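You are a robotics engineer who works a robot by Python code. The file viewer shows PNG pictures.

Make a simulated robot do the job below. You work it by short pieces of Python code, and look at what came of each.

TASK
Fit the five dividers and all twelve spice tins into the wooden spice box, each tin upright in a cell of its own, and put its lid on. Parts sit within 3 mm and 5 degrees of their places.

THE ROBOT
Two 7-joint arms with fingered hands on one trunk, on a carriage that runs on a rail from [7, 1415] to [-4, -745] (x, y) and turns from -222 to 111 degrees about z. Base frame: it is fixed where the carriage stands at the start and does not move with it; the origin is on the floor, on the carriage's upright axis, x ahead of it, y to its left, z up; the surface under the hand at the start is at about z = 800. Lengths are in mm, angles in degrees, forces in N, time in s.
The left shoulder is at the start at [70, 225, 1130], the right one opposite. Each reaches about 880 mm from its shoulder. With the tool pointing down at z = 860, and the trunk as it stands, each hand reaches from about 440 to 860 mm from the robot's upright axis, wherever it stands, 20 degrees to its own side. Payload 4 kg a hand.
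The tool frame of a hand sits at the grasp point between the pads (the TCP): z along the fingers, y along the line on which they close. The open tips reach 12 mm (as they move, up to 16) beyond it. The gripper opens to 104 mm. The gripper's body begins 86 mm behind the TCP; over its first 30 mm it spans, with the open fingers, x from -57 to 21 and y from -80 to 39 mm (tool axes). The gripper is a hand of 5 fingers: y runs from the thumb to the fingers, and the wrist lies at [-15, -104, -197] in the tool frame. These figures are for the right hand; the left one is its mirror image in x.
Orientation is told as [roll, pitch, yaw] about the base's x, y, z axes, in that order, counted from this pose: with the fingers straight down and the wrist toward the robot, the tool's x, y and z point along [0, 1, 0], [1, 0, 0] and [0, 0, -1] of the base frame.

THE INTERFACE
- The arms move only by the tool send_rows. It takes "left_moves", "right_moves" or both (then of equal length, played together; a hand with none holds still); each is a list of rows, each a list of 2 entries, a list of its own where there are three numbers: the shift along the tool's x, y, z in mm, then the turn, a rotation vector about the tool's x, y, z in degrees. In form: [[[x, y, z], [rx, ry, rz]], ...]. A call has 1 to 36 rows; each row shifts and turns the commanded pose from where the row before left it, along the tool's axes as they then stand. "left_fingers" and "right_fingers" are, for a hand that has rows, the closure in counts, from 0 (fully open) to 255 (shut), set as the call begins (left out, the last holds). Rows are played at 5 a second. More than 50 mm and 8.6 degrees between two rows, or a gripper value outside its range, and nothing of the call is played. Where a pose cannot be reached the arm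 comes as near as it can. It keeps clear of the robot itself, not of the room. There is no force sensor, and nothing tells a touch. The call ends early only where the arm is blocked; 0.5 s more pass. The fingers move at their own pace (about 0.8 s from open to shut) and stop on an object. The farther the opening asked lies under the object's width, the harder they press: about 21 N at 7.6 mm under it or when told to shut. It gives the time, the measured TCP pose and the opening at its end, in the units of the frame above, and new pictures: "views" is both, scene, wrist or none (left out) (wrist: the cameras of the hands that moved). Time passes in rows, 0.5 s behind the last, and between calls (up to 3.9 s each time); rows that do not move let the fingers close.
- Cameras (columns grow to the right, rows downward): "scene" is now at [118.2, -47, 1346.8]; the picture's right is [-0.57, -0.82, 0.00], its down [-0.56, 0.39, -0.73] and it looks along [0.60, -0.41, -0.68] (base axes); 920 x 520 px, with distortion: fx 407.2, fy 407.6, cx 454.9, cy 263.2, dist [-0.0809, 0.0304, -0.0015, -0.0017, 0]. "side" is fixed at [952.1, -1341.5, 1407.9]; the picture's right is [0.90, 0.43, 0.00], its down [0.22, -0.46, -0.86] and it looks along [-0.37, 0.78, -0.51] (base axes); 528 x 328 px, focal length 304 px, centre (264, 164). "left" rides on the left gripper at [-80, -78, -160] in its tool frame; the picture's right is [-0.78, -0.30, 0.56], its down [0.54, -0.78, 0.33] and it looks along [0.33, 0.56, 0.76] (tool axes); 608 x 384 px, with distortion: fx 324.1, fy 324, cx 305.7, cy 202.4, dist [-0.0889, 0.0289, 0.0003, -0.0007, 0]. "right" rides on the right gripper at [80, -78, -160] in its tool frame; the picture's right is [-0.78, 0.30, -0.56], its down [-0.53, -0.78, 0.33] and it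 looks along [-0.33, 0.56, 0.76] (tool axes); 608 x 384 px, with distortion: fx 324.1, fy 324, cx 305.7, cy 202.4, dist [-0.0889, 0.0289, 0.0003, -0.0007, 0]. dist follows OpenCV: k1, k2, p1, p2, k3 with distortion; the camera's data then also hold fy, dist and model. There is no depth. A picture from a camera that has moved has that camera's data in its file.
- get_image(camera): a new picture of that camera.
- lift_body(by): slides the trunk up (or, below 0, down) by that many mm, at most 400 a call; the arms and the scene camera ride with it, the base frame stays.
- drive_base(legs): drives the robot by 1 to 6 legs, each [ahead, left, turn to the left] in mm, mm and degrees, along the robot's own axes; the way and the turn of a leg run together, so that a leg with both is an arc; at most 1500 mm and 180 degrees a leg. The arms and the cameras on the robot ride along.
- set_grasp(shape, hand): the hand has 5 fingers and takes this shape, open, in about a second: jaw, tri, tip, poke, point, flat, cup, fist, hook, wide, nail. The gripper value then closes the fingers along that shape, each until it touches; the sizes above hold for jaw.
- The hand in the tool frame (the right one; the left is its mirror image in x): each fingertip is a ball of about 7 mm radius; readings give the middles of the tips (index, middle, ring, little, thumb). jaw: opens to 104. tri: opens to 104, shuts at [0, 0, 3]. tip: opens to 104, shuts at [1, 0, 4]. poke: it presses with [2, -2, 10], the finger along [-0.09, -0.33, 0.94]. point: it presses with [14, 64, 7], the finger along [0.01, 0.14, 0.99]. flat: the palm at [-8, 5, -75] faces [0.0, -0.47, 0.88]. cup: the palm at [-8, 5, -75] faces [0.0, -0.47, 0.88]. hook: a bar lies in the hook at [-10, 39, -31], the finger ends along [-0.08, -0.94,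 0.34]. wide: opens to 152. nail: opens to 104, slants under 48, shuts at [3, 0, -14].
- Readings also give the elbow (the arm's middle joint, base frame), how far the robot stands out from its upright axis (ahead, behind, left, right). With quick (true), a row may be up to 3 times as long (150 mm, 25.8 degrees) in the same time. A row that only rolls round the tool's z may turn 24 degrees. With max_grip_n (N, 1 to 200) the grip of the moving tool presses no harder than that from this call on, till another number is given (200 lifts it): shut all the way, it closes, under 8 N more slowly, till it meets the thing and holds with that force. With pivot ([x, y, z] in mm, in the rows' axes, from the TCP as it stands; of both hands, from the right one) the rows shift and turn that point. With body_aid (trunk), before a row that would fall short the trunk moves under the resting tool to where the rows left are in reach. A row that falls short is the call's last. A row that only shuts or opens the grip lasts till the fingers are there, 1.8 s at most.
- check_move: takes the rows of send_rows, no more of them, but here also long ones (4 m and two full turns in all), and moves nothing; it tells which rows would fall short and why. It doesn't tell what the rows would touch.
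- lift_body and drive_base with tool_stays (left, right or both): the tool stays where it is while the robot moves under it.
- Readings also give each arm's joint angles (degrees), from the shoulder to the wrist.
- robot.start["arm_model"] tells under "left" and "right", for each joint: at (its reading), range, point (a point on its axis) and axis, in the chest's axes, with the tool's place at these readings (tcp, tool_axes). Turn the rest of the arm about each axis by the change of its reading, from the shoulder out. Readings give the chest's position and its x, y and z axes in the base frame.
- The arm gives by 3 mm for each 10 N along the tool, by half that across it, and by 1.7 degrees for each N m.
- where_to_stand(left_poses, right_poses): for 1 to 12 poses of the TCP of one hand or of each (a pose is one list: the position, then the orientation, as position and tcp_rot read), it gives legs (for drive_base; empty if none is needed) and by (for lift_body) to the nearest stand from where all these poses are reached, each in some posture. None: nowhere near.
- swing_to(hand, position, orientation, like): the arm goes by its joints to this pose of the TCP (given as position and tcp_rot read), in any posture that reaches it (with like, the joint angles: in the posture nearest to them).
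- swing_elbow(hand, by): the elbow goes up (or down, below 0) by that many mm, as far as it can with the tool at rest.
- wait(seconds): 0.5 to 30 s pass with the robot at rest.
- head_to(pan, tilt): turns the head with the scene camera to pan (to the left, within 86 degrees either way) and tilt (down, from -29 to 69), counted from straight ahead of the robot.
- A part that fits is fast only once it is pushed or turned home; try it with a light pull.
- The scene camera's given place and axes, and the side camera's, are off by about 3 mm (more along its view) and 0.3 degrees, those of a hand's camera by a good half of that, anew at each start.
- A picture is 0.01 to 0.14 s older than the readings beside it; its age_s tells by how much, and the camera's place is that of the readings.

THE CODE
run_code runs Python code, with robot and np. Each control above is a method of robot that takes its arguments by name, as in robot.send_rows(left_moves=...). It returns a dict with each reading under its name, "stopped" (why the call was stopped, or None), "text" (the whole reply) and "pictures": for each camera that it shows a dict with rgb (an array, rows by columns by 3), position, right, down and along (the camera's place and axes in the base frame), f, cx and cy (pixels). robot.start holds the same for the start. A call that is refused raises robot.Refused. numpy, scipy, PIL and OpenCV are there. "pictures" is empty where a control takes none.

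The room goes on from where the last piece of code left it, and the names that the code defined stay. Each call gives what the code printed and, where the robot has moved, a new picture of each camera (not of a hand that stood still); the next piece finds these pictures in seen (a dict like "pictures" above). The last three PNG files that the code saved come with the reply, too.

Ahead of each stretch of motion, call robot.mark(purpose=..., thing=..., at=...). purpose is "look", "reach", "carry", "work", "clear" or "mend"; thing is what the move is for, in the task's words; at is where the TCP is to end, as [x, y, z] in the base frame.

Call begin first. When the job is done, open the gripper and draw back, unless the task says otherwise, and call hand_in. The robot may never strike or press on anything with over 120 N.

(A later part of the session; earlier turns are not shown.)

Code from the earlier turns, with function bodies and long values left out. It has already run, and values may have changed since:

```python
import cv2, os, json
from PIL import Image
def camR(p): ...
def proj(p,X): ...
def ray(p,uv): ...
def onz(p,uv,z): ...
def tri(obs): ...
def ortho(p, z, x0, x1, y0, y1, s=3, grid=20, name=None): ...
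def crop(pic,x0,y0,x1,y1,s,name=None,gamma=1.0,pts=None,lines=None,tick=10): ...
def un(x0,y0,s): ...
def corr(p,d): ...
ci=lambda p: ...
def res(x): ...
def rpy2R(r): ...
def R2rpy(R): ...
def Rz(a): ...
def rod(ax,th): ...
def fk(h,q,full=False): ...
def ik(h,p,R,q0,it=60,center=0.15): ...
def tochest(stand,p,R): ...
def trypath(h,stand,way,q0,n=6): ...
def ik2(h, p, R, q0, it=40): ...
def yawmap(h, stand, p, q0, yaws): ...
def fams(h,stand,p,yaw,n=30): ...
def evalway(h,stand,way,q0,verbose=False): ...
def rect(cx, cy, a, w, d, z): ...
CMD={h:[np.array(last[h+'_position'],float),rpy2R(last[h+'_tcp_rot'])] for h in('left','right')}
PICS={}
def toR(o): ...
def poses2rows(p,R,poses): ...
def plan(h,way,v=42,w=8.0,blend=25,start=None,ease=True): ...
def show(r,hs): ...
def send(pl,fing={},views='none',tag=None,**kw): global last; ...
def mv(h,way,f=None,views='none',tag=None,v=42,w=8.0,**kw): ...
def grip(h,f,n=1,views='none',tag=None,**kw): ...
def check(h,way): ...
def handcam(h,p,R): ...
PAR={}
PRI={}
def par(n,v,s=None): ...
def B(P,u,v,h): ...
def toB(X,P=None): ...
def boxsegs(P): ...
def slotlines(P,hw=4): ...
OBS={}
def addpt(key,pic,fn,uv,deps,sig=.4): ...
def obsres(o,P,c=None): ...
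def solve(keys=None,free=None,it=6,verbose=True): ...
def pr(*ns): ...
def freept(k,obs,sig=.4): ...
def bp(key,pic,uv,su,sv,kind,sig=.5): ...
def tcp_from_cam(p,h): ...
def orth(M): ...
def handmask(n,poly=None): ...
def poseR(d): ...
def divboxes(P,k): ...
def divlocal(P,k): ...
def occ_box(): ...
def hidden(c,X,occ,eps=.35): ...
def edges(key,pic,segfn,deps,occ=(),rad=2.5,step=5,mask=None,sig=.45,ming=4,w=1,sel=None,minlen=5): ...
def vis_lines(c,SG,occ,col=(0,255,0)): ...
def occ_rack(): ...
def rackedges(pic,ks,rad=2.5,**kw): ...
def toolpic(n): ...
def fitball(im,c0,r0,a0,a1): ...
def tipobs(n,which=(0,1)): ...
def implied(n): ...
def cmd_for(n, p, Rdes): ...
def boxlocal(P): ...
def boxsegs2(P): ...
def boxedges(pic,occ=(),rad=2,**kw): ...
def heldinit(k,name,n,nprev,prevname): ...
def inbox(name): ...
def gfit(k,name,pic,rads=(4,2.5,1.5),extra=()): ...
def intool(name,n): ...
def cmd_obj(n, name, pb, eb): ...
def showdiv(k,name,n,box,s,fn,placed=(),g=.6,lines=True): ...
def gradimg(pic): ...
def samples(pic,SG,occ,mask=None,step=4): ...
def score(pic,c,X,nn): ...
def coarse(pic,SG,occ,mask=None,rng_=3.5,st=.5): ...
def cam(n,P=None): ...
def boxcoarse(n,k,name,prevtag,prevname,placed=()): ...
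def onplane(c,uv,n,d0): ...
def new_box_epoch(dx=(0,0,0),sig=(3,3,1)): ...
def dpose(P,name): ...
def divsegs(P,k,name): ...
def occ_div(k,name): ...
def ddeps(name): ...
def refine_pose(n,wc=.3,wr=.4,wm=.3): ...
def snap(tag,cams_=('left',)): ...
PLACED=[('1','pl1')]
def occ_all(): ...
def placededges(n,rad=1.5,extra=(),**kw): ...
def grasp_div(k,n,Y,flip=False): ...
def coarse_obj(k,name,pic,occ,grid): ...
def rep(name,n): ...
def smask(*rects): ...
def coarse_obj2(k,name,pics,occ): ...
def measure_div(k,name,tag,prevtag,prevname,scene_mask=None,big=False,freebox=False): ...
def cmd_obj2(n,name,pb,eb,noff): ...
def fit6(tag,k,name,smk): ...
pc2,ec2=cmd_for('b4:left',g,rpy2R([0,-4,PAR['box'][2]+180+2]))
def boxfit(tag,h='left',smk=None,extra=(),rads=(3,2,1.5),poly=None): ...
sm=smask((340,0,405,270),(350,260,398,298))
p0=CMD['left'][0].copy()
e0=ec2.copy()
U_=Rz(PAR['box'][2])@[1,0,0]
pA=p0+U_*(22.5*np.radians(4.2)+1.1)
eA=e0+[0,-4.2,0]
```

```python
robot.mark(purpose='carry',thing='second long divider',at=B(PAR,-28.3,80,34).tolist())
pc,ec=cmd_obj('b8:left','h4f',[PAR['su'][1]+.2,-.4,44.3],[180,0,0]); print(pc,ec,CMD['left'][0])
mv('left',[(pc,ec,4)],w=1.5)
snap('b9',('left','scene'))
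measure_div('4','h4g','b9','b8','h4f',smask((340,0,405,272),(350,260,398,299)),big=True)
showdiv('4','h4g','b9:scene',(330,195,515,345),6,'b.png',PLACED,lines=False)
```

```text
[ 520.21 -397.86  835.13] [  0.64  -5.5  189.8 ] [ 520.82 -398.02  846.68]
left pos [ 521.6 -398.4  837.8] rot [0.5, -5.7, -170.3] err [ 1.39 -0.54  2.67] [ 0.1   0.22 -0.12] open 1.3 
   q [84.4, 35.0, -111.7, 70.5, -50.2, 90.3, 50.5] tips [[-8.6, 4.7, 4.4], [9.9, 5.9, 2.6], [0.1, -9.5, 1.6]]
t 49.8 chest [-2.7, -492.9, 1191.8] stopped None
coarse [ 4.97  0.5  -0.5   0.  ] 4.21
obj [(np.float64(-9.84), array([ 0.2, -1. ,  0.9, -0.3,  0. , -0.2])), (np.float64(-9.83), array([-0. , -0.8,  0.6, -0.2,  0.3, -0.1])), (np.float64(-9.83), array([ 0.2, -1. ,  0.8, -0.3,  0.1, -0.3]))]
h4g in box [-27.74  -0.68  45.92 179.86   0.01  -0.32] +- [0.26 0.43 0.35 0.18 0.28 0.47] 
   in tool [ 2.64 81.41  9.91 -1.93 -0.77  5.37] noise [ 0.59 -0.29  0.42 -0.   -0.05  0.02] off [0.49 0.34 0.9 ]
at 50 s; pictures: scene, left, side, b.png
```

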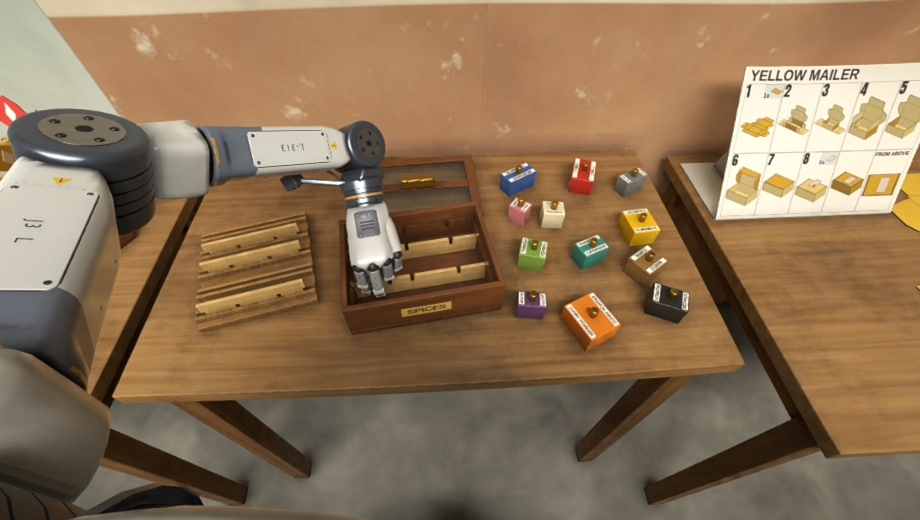

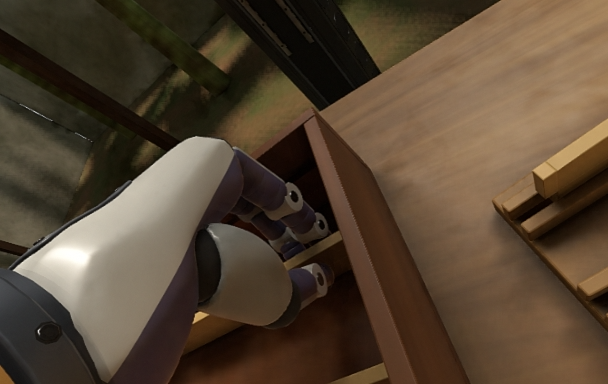

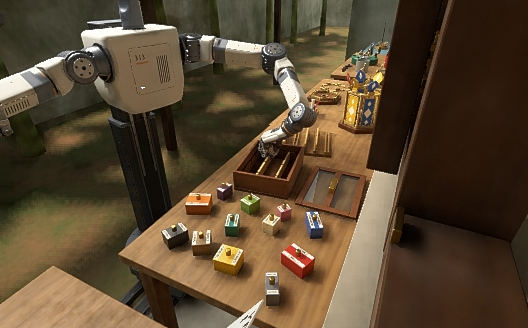

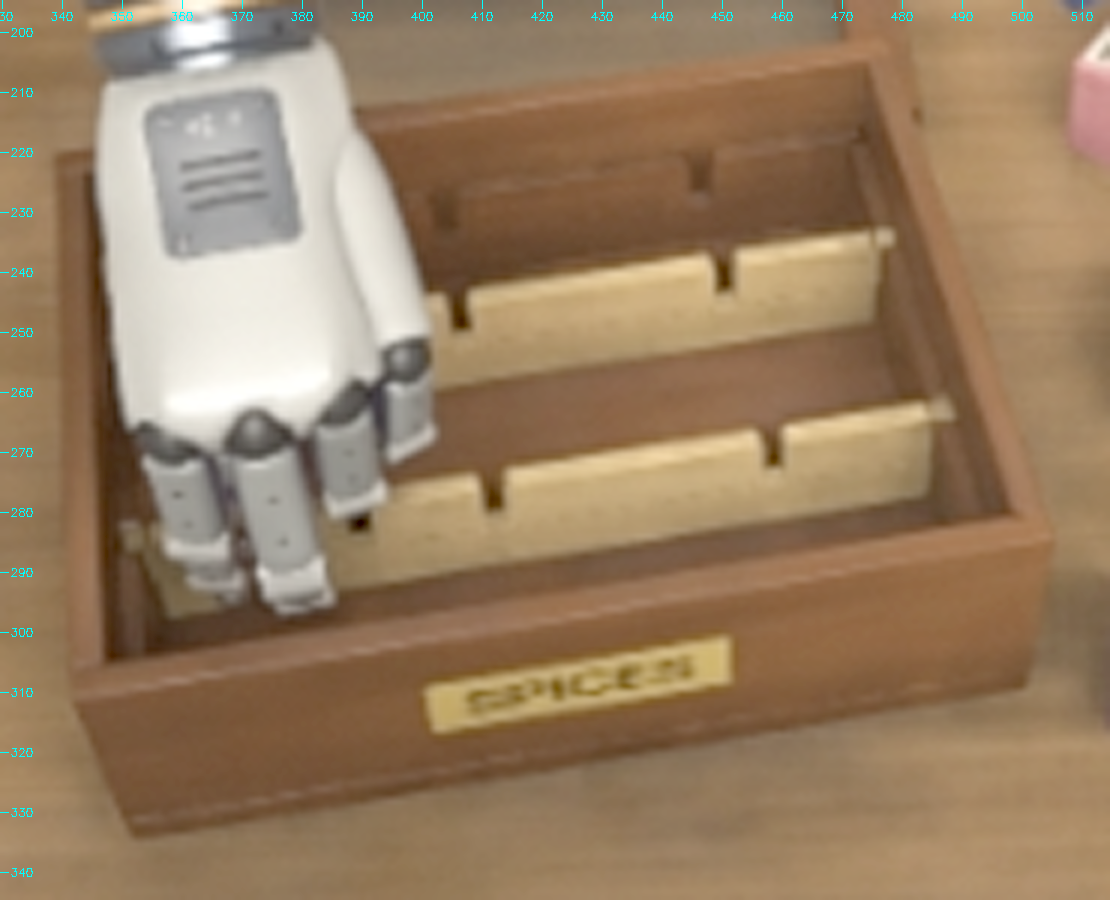

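```python
par('pl4',[PAR['su'][1],-.4,45.7,180,0,0],[.5,.6,.7,.1,.1,.5]); PLACED.append(('4','pl4')); PRI['pl1'][0][2]=45.6
p0=CMD['left'][0].copy()
robot.mark(purpose='clear',thing='second long divider',at=[p0[0],p0[1],905])
grip('left',220,n=1)
d=PAR['r3']; g=d[:3]+Rz(d[3])@[-1.5,3,-8]; e3=[0,-3,d[3]+180]
robot.mark(purpose='reach',thing='first short divider',at=g.tolist())
mv('left',[([p0[0],p0[1],903],ec,22),([p0[0]+15,p0[1]+50,910],ec),([g[0]-8,g[1]-25,905],e3),([g[0],g[1],878],e3,20)],v=42,f=None)
snap('c1',('left','scene'))
for rad in(3,2,1.5):
    rackedges('c1:left','235',rad); solve([('r',k,'c1:left') for k in '235' if ('r',k,'c1:left') in OBS],free=['n_c1:left'],it=3,verbose=False)
pr('n_c1:left')
c1=cam('c1:left'); occ=sum([occ_div(k,'r'+k) for k in '235'],[])+occ_rack()
crop(c1,200,60,608,384,3,'a.png',0.7,lines=sum([vis_lines(c1,divsegs(PAR,k,'r'+k),occ) for k in '235'],[]))
```

```text
left pos [ 521.4 -397.1  833.8] rot [0.5, -5.7, -170.3] err [ 1.19  0.76 -1.33] [ 0.1   0.22 -0.12] open 18.1 
   q [84.3, 35.0, -111.7, 70.5, -50.3, 90.1, 50.4] tips [[-8.0, 14.2, 3.8], [9.3, 13.5, 3.5], [-0.4, -15.9, 1.1]]
t 51.2 chest [-2.5, -494.2, 1191.2] stopped None
left pos [ 595.8 -170.2  876.1] rot [0.1, -3.0, -165.6] err [ 1.59  1.76 -1.9 ] [-0.1  -0.02  0.03] open 18.0 
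   q [87.1, 47.5, -114.0, 47.8, -56.4, 106.0, 24.9] tips [[-8.0, 14.2, 3.8], [9.3, 13.5, 3.5], [-0.4, -15.9, 1.1]]
t 54.1 chest [-1.9, -494.0, 1194.2] stopped None
n_c1:left [ 1.    0.34 -0.15 -0.09  0.05 -0.03] +- [0.28 0.24 0.19 0.06 0.07 0.05]
at 54 s; pictures: scene, left, side, a.png
```

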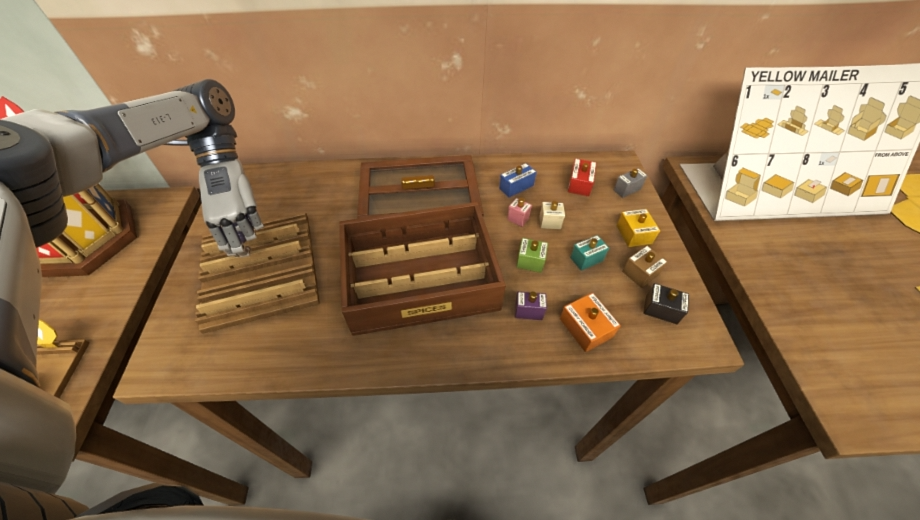

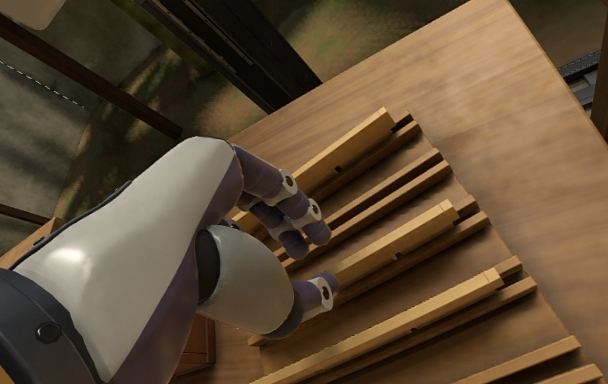

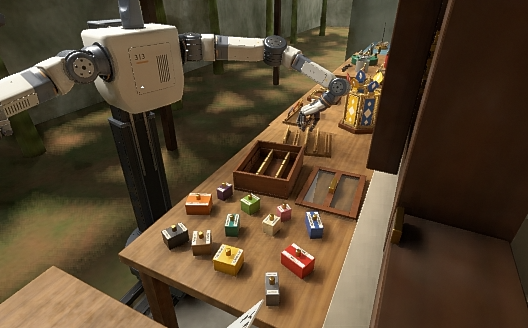

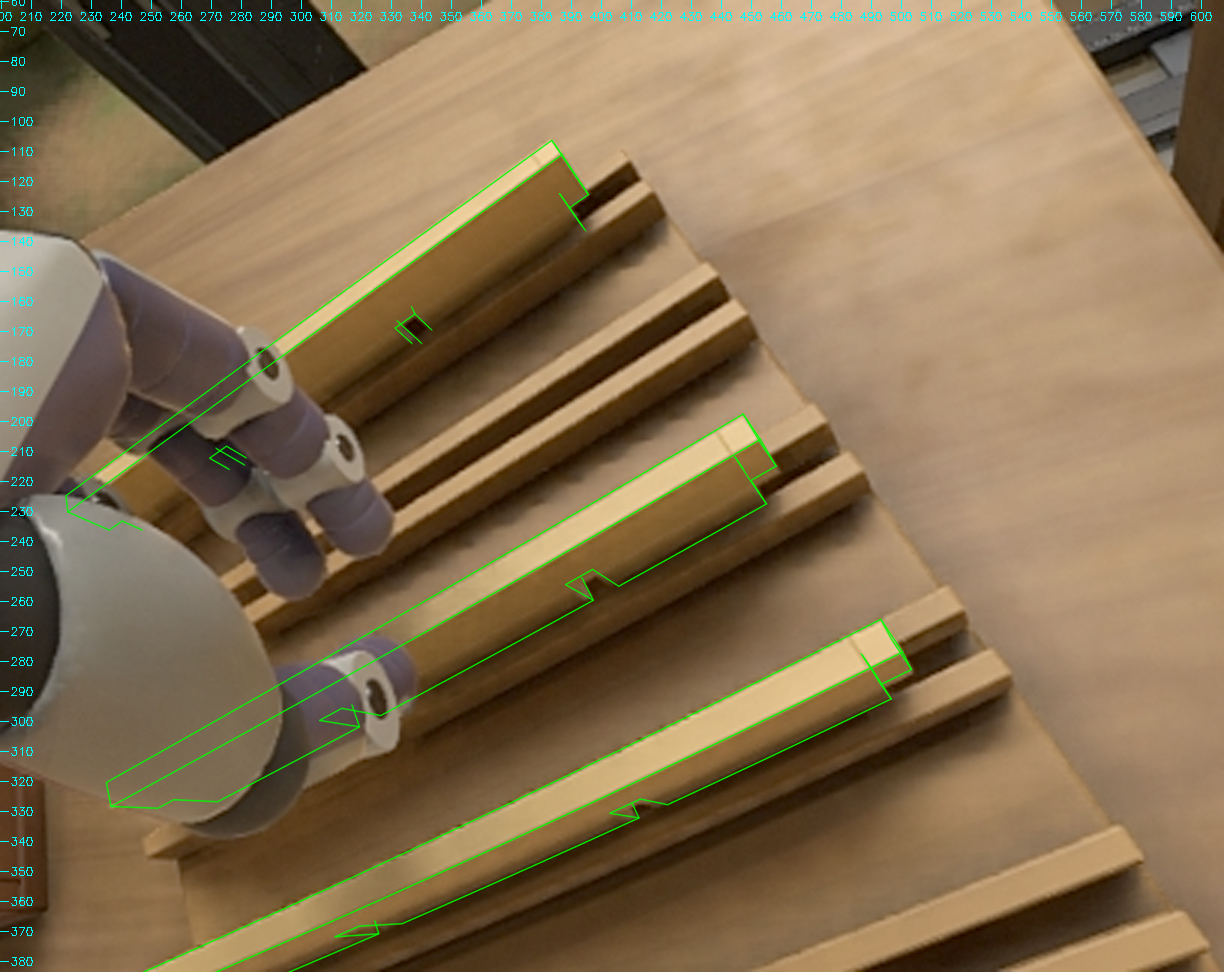

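```python
def grasp_div(k,n,Y,flip=False,pitch=-3):
    d=PAR['r'+k]; yw=d[3]+(180 if flip else 0)
    g=d[:3]+Rz(d[3])@[0,Y,-8]+Rz(yw)@[1.0,0,0]
    return cmd_for(n,g,rpy2R([0,pitch,yw+.8]))
def pick_div(k,n,Y,flip,tag):
    pc,ec=grasp_div(k,n,Y,flip); print(pc,ec)
    mv('left',[([pc[0],pc[1],866],ec,12),(pc,ec,14)],f=214)
    grip('left',255,n=1,max_grip_n=21)
    snap(tag,('left',)); n2=tag+':left'
    par('g'+k,np.r_[PAR['r'+k][:5],0],[3,3,.15,2,.05,4])
    gfit(k,'g'+k,n2,extra=occ_rack()); OBS.pop(('g'+k,n2)); print(intool('g'+k,n2)); return pc,ec
def carry_div(k,slot,Y,ec,tag):
    v=PAR['sv'][slot]; tgt=B(PAR,Y,v+1,96-8.5); e1=np.array([0,-3,PAR['box'][2]+90+.8]); p0=CMD['left'][0].copy()
    robot.mark(purpose='carry',thing='short divider',at=B(PAR,Y,v+1,37).tolist())
    pl=plan('left',[([p0[0],p0[1],876],ec,16),([p0[0],p0[1]-10,920],ec+[0,0,np.sign(e1[2]-ec[2])*6],35),([tgt[0],tgt[1]+3,920],e1),(tgt,e1,15)],v=40,w=8.2)
    t=robot.check_move(left_moves=poses2rows(*CMD['left'],pl[0]))['text']; print(t.split('\n')[0]); assert 'every row' in t
    send({'left':pl}); snap(tag,('left','scene'))
pc,ec=pick_div('3','c1:left',3,True,'c2')
carry_div('3',1,3,ec,'c3')
```

```text
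[ 592.98 -173.93  844.18] [ -0.04  -3.09 195.03]
left pos [ 593.5 -172.   842.2] rot [0.0, -2.9, -164.9] err [ 0.52  1.93 -1.98] [ 0.01 -0.2   0.07] open 15.7 
   q [83.2, 45.8, -113.6, 44.8, -56.2, 103.5, 23.4] tips [[-9.1, 14.8, 4.4], [9.3, 14.8, 3.5], [-0.4, -16.2, 3.2]]
t 55.4 chest [-1.8, -494.1, 1194.2] stopped None
left pos [ 593.5 -171.9  842.4] rot [0.0, -2.9, -164.9] err [ 0.52  2.03 -1.78] [ 0.01 -0.2   0.07] open 0.6 
   q [83.2, 45.8, -113.6, 44.9, -56.2, 103.4, 23.5] tips [[-9.3, 6.6, 3.5], [8.7, 7.2, 3.6], [-0.2, -10.5, 3.5]]
t 56.6 chest [-1.8, -494.1, 1194.2] stopped None
[ -1.37   2.98   6.21 179.35   0.07  -4.05]
every row is in reach
left pos [ 562.2 -456.3  888.9] rot [0.2, -3.1, 98.9] err [1.14 0.93 0.34] [0.07 0.21 0.18] open 0.0 
   q [95.9, 14.3, -120.3, 77.5, -82.9, 103.1, -8.3] tips [[-7.9, 8.0, 3.9], [5.9, 7.5, 2.4], [-0.6, -7.9, 3.1]]
t 60.6 chest [-2.1, -494.0, 1194.1] stopped None
at 61 s; pictures: scene, left, side
```

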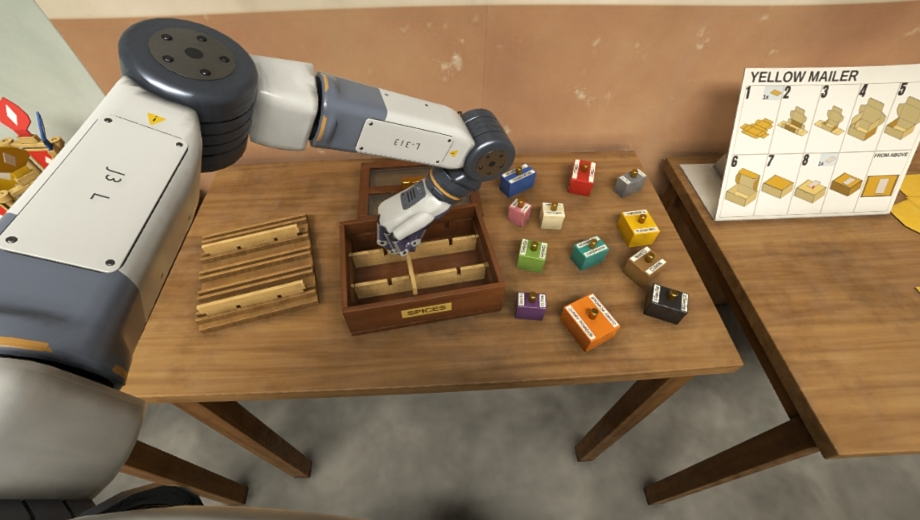

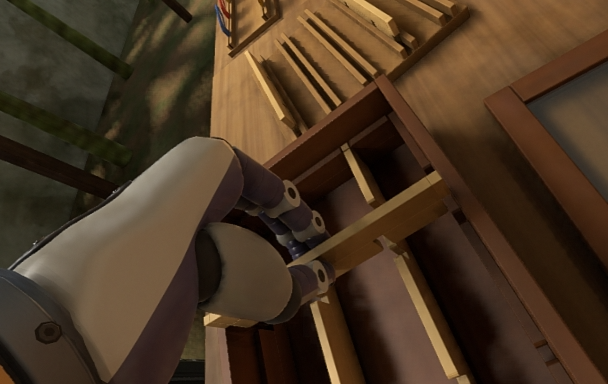

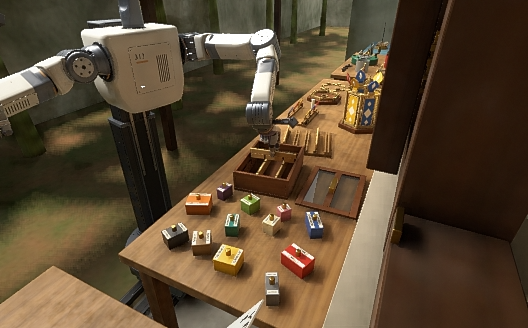

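```python
def armmask(tag,h='left',grow=0):
    # head-picture mask of hand and forearm from the readings
    c=cam(tag+':scene'); rd=PICS[tag+':scene']['read']; m=np.zeros((520,920),np.uint8)
    for hh in([h] if isinstance(h,str) else h):
        p=np.array(rd[hh+'_position']);R=rpy2R(rd[hh+'_tcp_rot']); sx=1 if hh=='left' else -1
        T=lambda q:p+R@(np.array(q,float)*[sx,1,1])
        segs=[((0,0,3),(0,0,-10),21),((0,22,-12),(0,32,-35),20),((0,-22,-18),(-5,-40,-60),17),((0,30,-35),(0,15,-85),22),((30,15,-55),(35,0,-90),26),((15,-10,-90),(15,-70,-150),48),((15,-70,-150),(15,-104,-197),50),((-80,-78,-170),(15,-104,-197),22)]
        P3=[(T(a_),T(b_),r_) for a_,b_,r_ in segs]+[(T((15,-104,-197)),np.array(rd[hh+'_elbow']),62)]
        for A_,B_,r_ in P3:
            for t in np.linspace(0,1,12):
                X=A_+(B_-A_)*t; z=(X-c['position'])@c['along']
                if z<60: continue
                q=proj(c,X)[0]
                if np.abs(q).max()<3000: cv2.circle(m,(int(q[0]),int(q[1])),int((r_+grow)*407/z)+1,1,-1)
    return m
def mdiv(k,name,tag,prevtag,prevname,big=True,freebox=False,pic=True):
    sm=armmask(tag); measure_div(k,name,tag,prevtag,prevname,sm,big=big,freebox=freebox)
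    n=tag+':left'; ks=[(nm,x) for _,nm in PLACED for x in(n,tag+':scene') if (nm,x) in OBS]
    keep={nm:PAR[nm].copy() for _,nm in PLACED}; solve(ks,free=[nm for _,nm in PLACED],it=3,verbose=False); print({nm:PAR[nm].round(2).tolist() for _,nm in PLACED})
    if pic:
        showdiv(k,name,n,(190,60,560,384),3,'a.png',PLACED,g=.5)
        showdiv(k,name,tag+':scene',(330,195,515,345),6,'b.png',PLACED)
mdiv('3','h3','c3','c2','g3',freebox=True); pr('box')
```

```text
coarse [4.61 0.   1.   0.  ] 4.09
obj [(np.float64(-8.91), array([ 0.5,  1.8,  0.3,  1.2,  0.1, -0. ])), (np.float64(-8.91), array([ 0.5,  1.8,  0.3,  1.2,  0.1, -0. ])), (np.float64(-8.91), array([0.5, 1.5, 0.8, 1.1, 0.4, 0.2]))]
h3 in box [  1.03  16.43  93.6  -88.42  -0.04  -0.92] +- [0.13 0.28 0.43 0.17 0.32 0.28] 
   in tool [   0.16    2.27    6.65 -179.42    0.26   -3.89] noise [ 0.09  0.17  0.65 -0.13 -0.02  0.06] off [ 0.14  0.75 -0.56]
{'pl1': [39.9, 0.32, 45.56, -0.07, 0.02, -0.27], 'pl4': [-27.89, -0.56, 45.67, 179.98, -0.01, -0.15]}
box [ 560.27 -473.42    7.91] +- [0.06 0.05 0.03]
at 61 s; pictures: a.png, b.png
```

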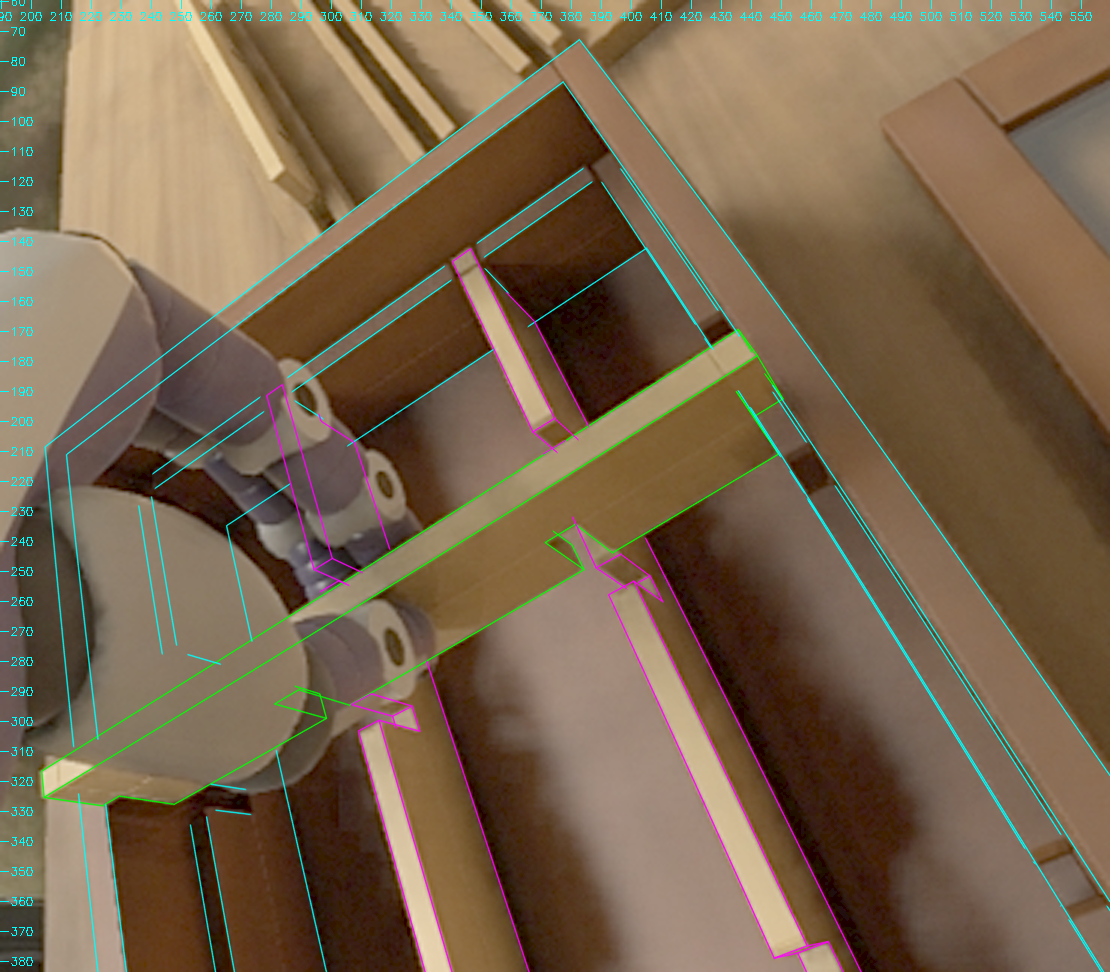

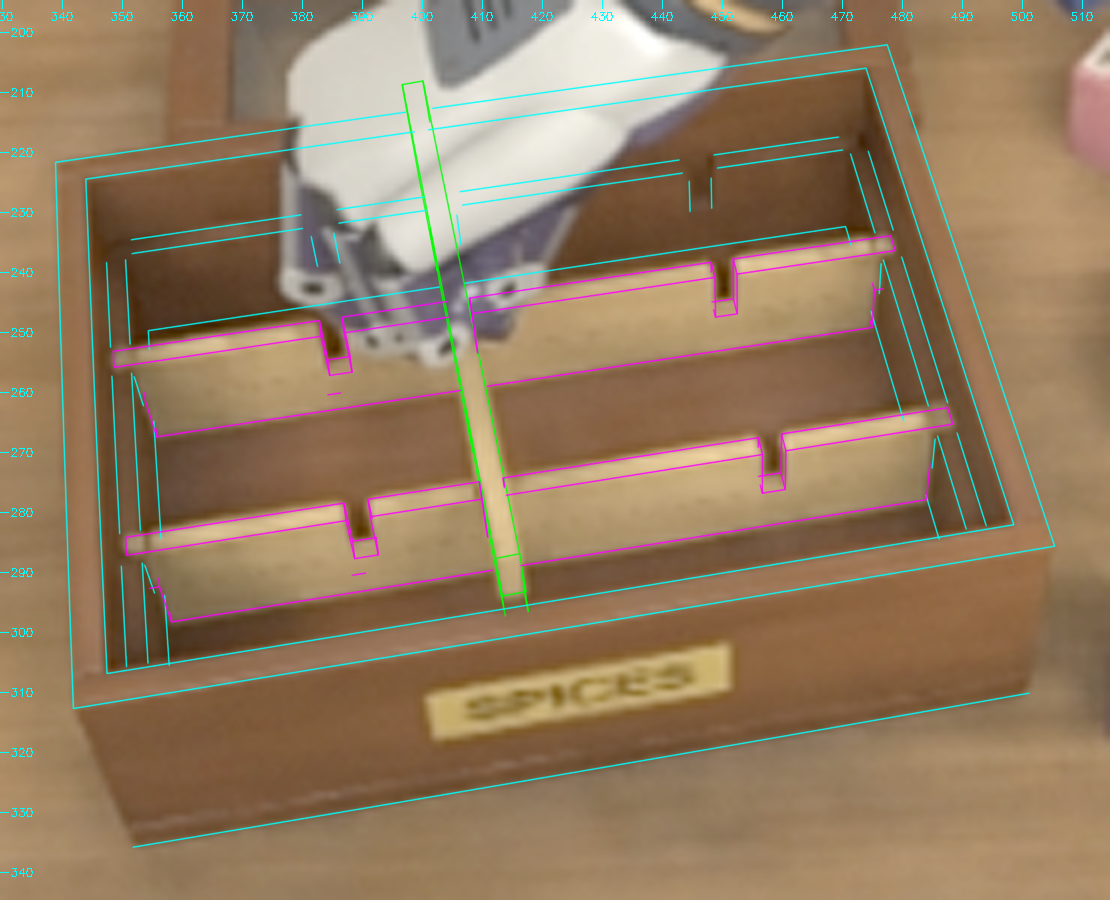

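```python
def lower_div(name,tag,pb,eb,h1,slow=8):
    pc,ec=cmd_obj(tag+':left',name,pb,eb); p0=CMD['left'][0]; print(pc,ec)
    hnow=inbox(name)[2]
    mv('left',[([pc[0],pc[1],pc[2]+(h1-pb[2])],ec,2.5),(pc,ec,slow)],w=1.5); return pc,ec
pc,ec=lower_div('h3','c3',[0.1,PAR['sv'][1]-.1,66],[-90,0,0],92.5)
snap('c4',('left','scene'))
mdiv('3','h3b','c4','c3','h3')
showdiv('3','h3b','c4:left',(350,150,480,280),8,'c.png',lines=False,g=.5)
```

```text
[ 560.36 -458.9   860.97] [-0.03 -3.92 97.16]
left pos [ 560.6 -457.   860. ] rot [-0.1, -3.7, 97.1] err [ 0.24  1.9  -0.97] [-0.21 -0.1  -0.06] open 0.1 
   q [93.1, 12.9, -121.5, 76.0, -85.1, 101.3, -9.0] tips [[-8.8, 7.9, 3.0], [7.5, 6.5, 3.2], [-0.6, -7.9, 3.1]]
t 62.2 chest [-1.9, -493.9, 1194.1] stopped None
coarse [4.48 0.   0.   1.  ] 4.46
obj [(np.float64(-9.43), array([ 0.9, -1.2,  2.1, -0.1,  0.6,  0.6])), (np.float64(-9.43), array([ 0.3, -1.8,  2.8, -0.6,  1.6,  1.2])), (np.float64(-9.41), array([ 0.7, -1.4,  2.4, -0.3,  1.1,  0.8]))]
h3b in box [  0.5   14.26  68.1  -90.42   1.05   0.79] +- [0.11 0.26 0.42 0.17 0.3  0.28] 
   in tool [  -0.94    1.99    8.72 -179.62    1.21   -2.88] noise [ 0.3  -0.22  0.14 -0.12 -0.09  0.06] off [ 0.2   1.41 -0.45]
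{'pl1': [39.83, 0.27, 45.51, -0.07, 0.0, -0.34], 'pl4': [-28.02, -0.26, 45.75, 179.98, -0.01, 0.71]}
at 62 s; pictures: scene, left, side, a.png, b.png, c.png
```

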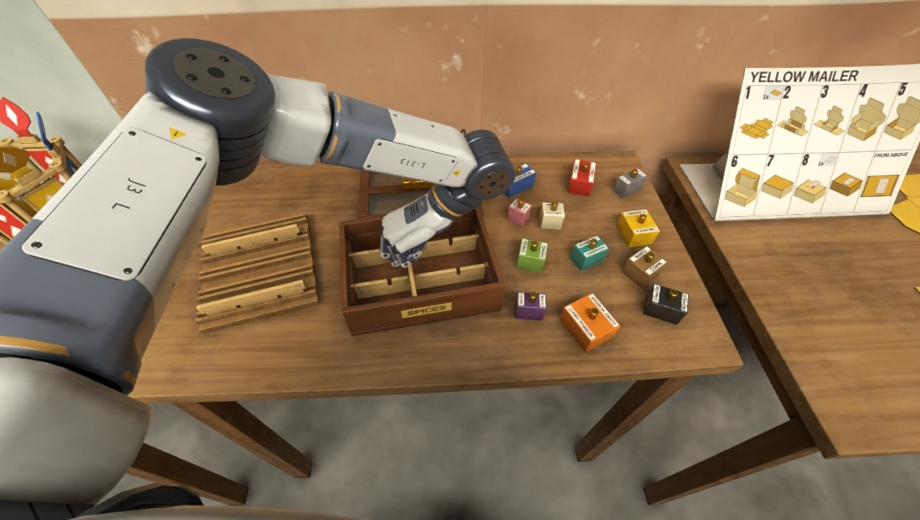

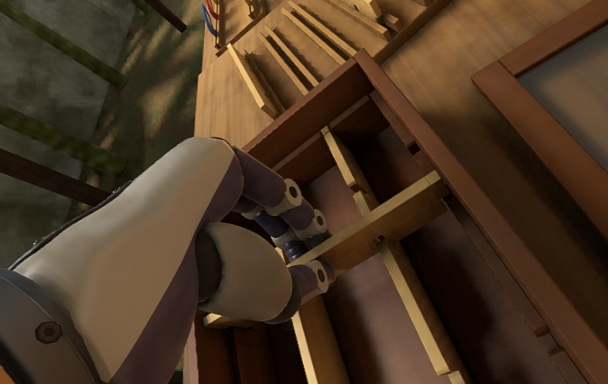

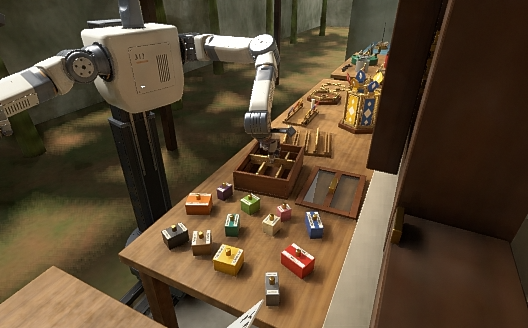

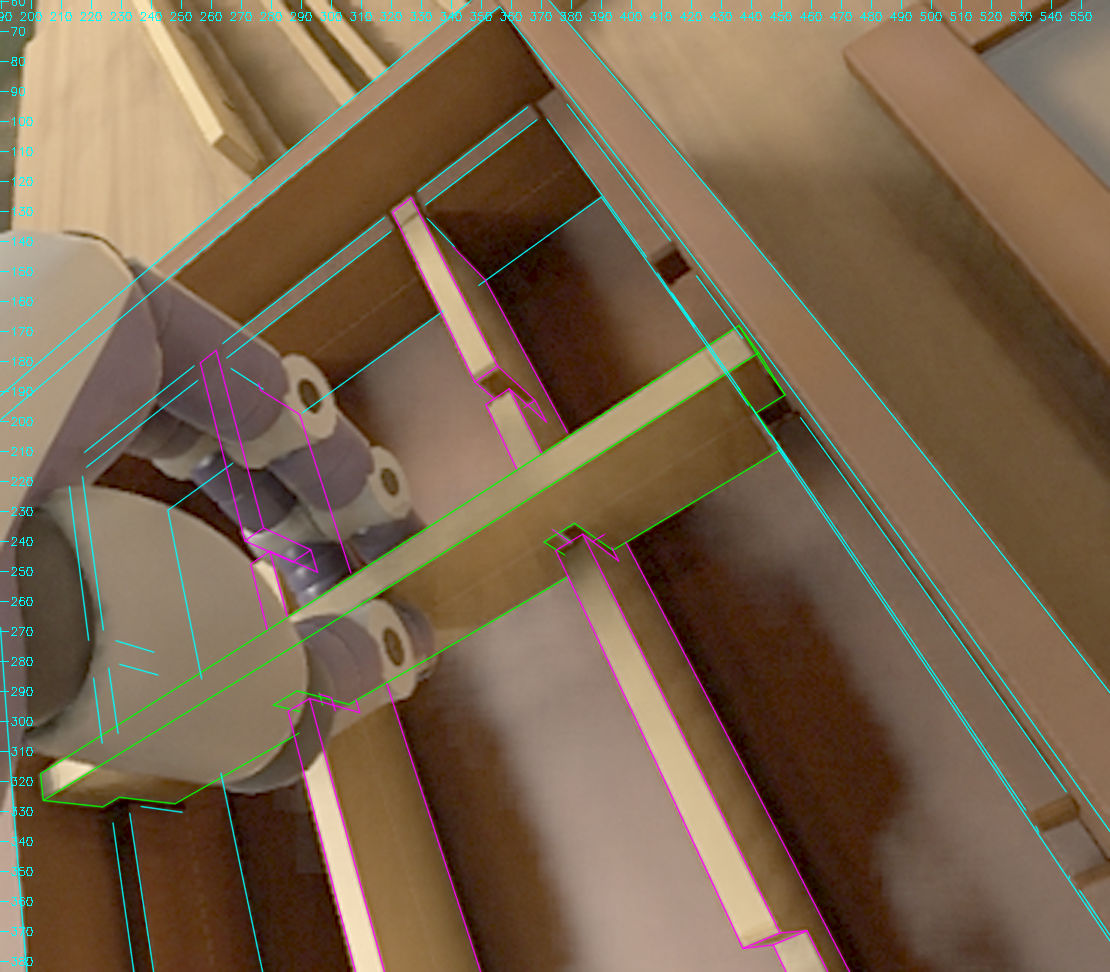

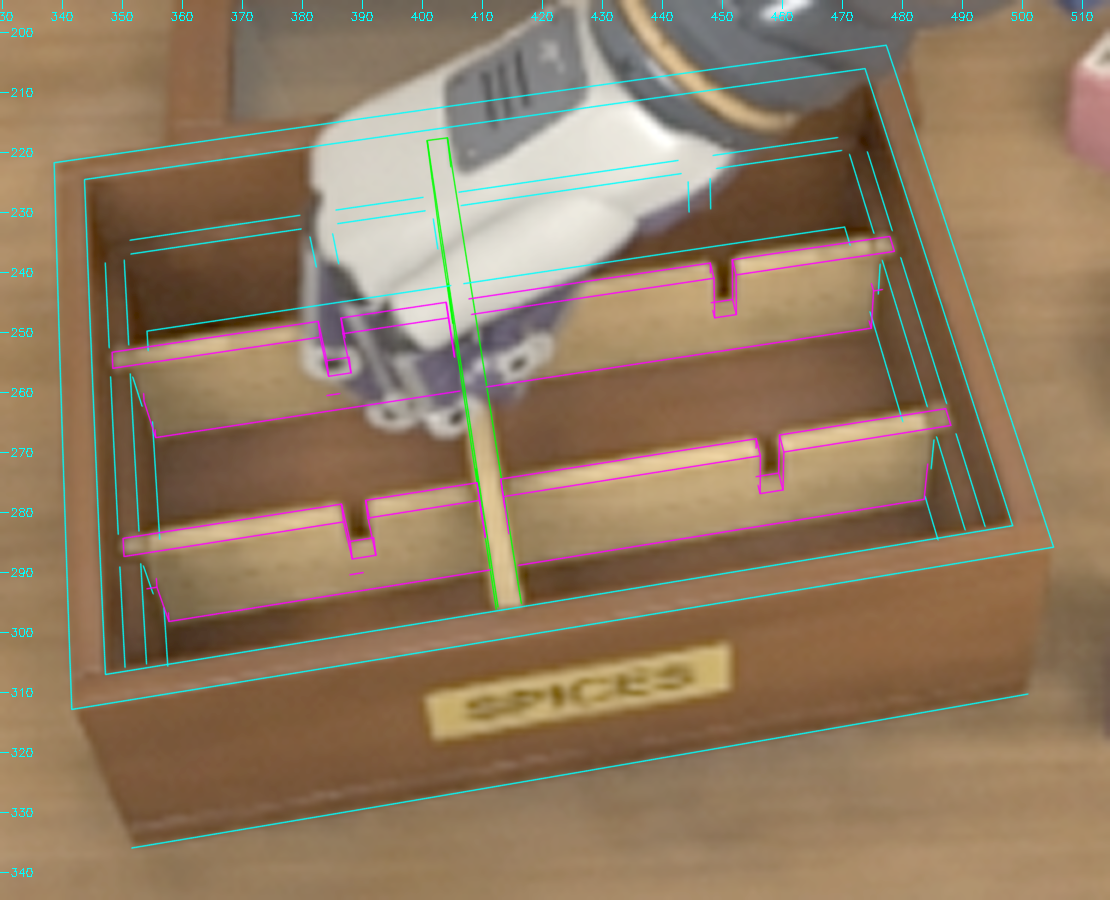

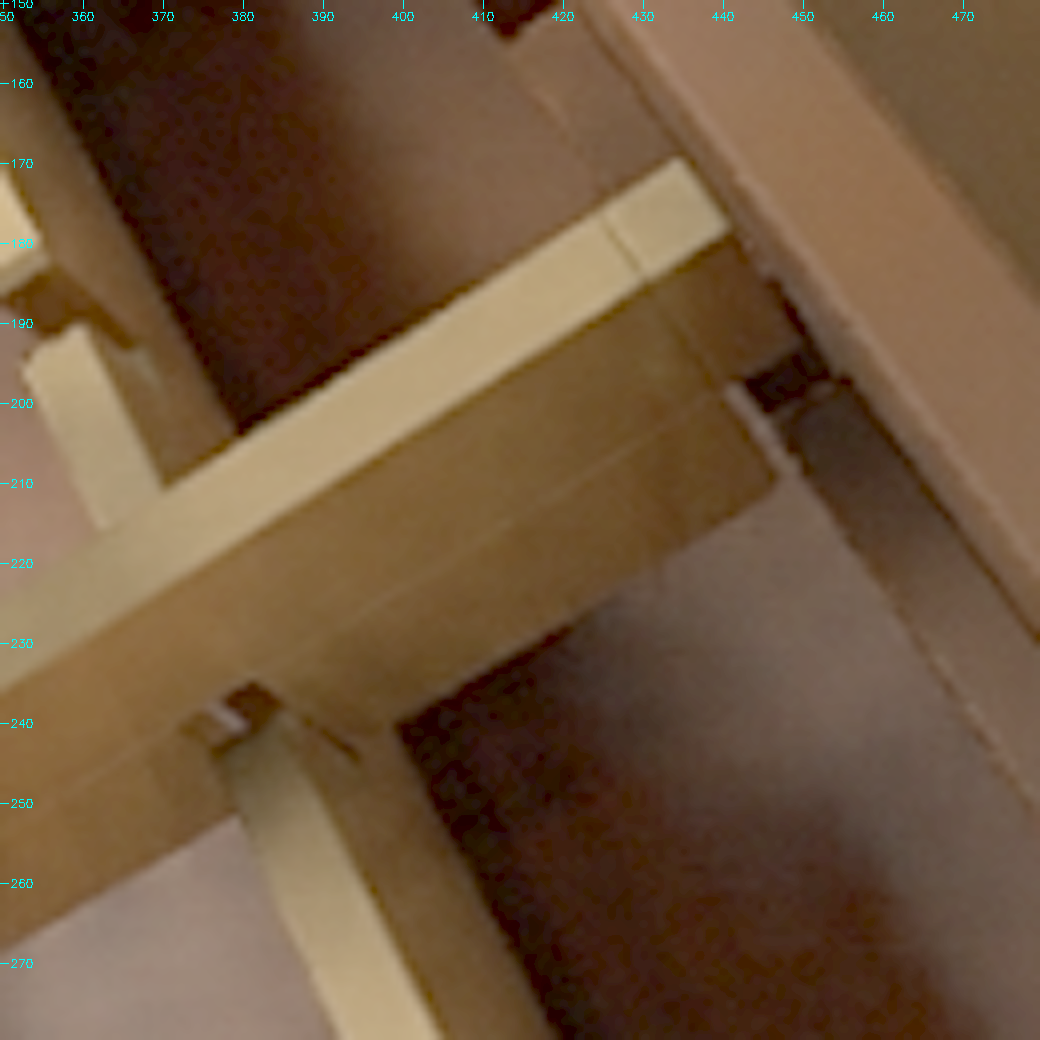

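```python
def mtight(k,name,tag,prevtag,prevname,pic=True,sg=[.25,.25,.25,.15,.15,.3]):
    n=tag+':left'; s_=tag+':scene'; sm=armmask(tag); heldinit(k,name,n,prevtag+':left',prevname)
    for x in[(name,'L'),(name,'S')]: OBS.pop(x,None)
    SG=np.concatenate([boxsegs2(PAR)]+[divsegs(PAR,*x) for x in PLACED])
    coarse(n,SG,occ_all()+occ_div(k,name),rng_=2); po=sum([occ_div(*x) for x in PLACED],[])
    for rad in(2,1.5,1.5):
        heldinit(k,name,n,prevtag+':left',prevname); oh=occ_div(k,name)
        boxedges(n,oh+po,rad); placededges(n,rad,oh); boxedges(s_,oh+po,1.5,mask=sm,w=.5); placededges(s_,1.5,oh,mask=sm,w=.5)
        solve([x for x in OBS if OBS[x]['pic'] in(n,s_)],free=['n_'+n,'n_'+s_],it=3,verbose=False)
    heldinit(k,name,n,prevtag+':left',prevname); print('rigid ',inbox(name)); PRI[name]=(PAR[name].copy(),np.array(sg))
    for rad in(1.5,1.2):
        oh=occ_div(k,name)
        edges((name,'L'),n,lambda P:divsegs(P,k,name),ddeps(name),oh+occ_all(),rad); edges((name,'S'),s_,lambda P:divsegs(P,k,name),ddeps(name),oh+occ_all(),rad,mask=sm,w=.5)
        solve([x for x in[(name,'L'),(name,'S')] if x in OBS],free=[name],it=3,verbose=False)
    rep(name,n)
    ks=[(nm,x) for _,nm in PLACED for x in(n,s_) if (nm,x) in OBS]
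    solve(ks,free=[nm for _,nm in PLACED],it=3,verbose=False); print({nm:PAR[nm].round(2).tolist() for _,nm in PLACED})
    if pic: showdiv(k,name,n,(190,100,500,384),4,'a.png',PLACED,g=.5)
mtight('3','h3b','c4','c3','h3')
showdiv('3','h3b','c4:left',(350,150,480,280),8,'c.png',PLACED,g=.5)
```

```text
rigid  [  0.24  15.39  66.22 -90.13   0.13  -0.24]
h3b in box [ -0.08  15.37  66.33 -89.93   0.16   0.01] +- [0.08 0.11 0.18 0.07 0.12 0.19] 
   in tool [   0.15    2.58    6.76 -179.22    0.28   -3.64] noise [ 0.21 -0.28  0.   -0.14 -0.08  0.04] off [ 0.22  1.3  -0.33]
{'pl1': [39.82, 0.19, 45.5, -0.05, 0.01, -0.37], 'pl4': [-28.06, -0.15, 45.76, 179.98, -0.01, 0.74]}
at 62 s; pictures: a.png, c.png
```

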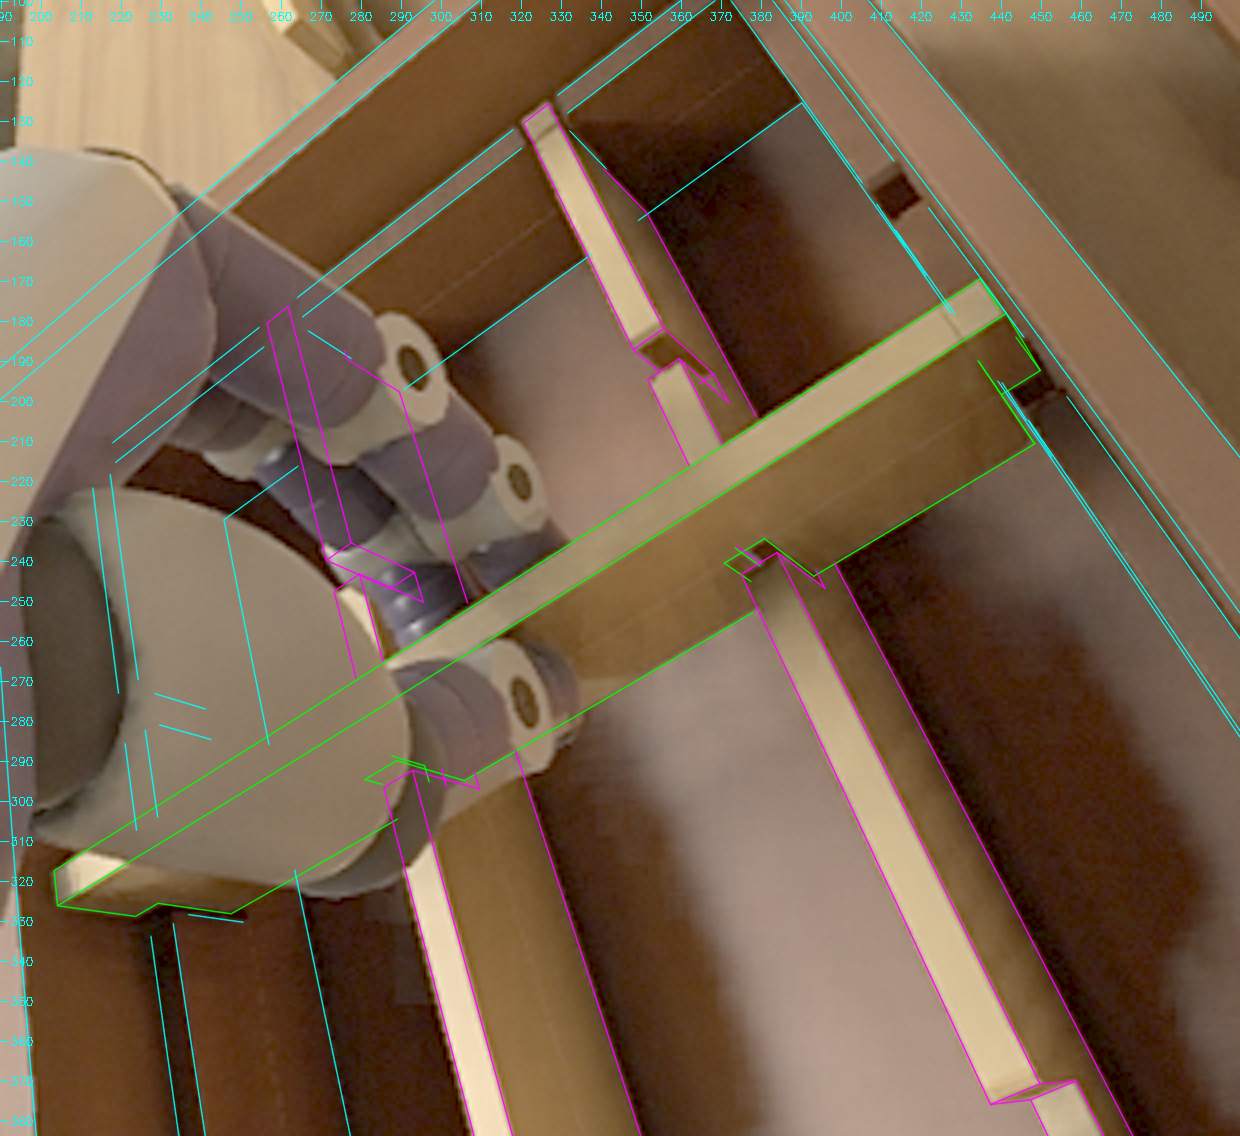

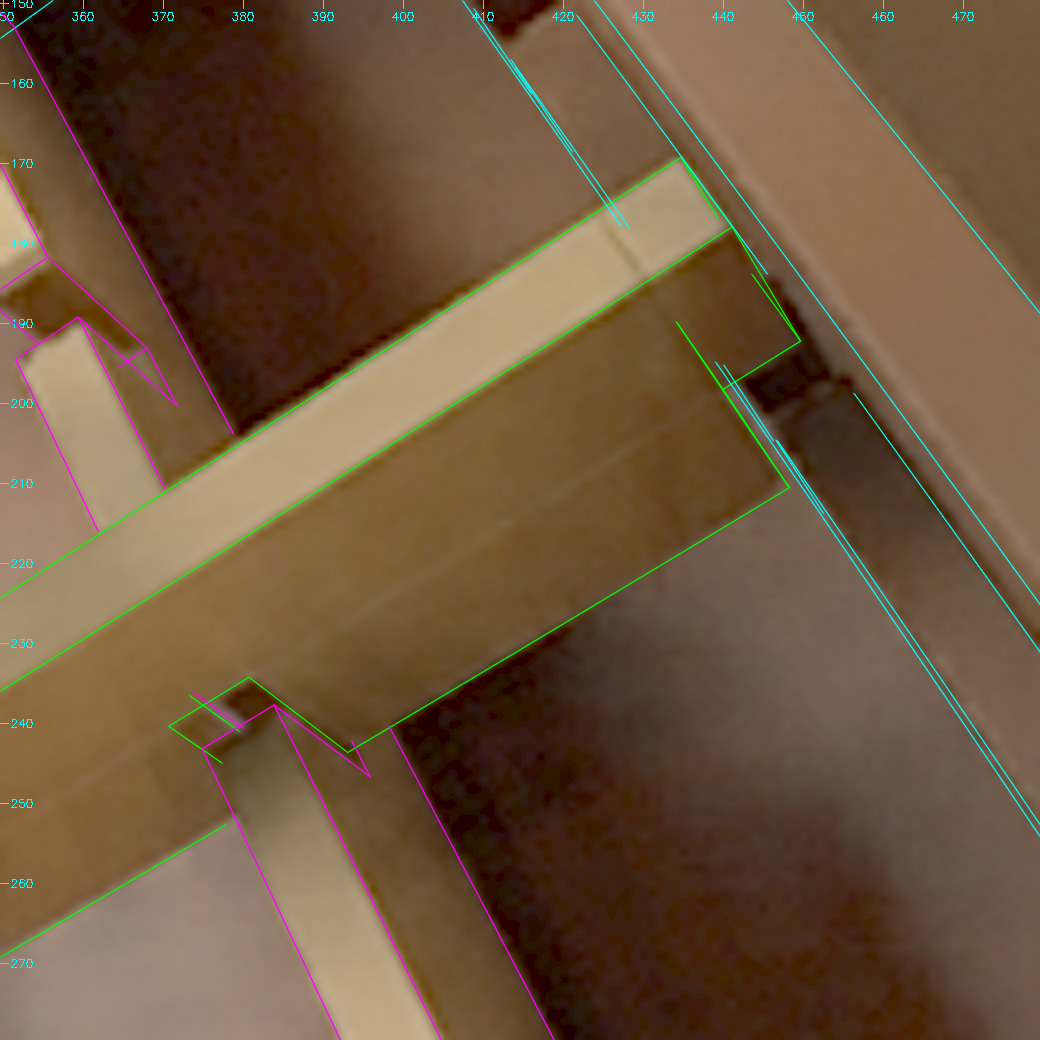

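```python
pc,ec=cmd_obj('c4:left','h3b',[0.1,PAR['sv'][1],59],[-90,0,0]); p0=CMD['left'][0]
mv('left',[([pc[0],pc[1],p0[2]-1],ec,1.5),(pc,ec,4)],w=1.5)
snap('c5',('left','scene'))
mtight('3','h3c','c5','c4','h3b')
Image.fromarray(np.concatenate([crop(cam(n),350,150,480,280,5,None,.5) for n in('c4:left','c5:left')],1)).save('c.png')
```

```text
left pos [ 561.  -459.2  852.3] rot [-0.1, -3.7, 97.1] err [ 0.42  0.13 -1.33] [-0.18 -0.26  0.01] open 0.1 
   q [92.2, 12.5, -121.8, 75.1, -85.6, 100.7, -9.2] tips [[-8.8, 7.9, 3.0], [7.5, 6.5, 3.2], [-0.6, -7.9, 3.1]]
t 63.4 chest [-2.0, -493.8, 1194.1] stopped None
rigid  [ -0.38  14.76  57.78 -90.05   0.16   0.07]
h3c in box [ -0.39  14.73  57.83 -90.05   0.15   0.23] +- [0.09 0.12 0.21 0.09 0.13 0.19] 
   in tool [   0.13    2.6     6.81 -179.22    0.27   -3.48] noise [-0.29 -0.48  0.93 -0.05 -0.06  0.08] off [-0.21  1.07 -1.54]
{'pl1': [39.73, 0.14, 45.65, -0.07, -0.01, -0.25], 'pl4': [-28.06, -0.24, 45.71, 179.98, -0.01, 0.63]}
at 63 s; pictures: scene, left, side, a.png, c.png
```

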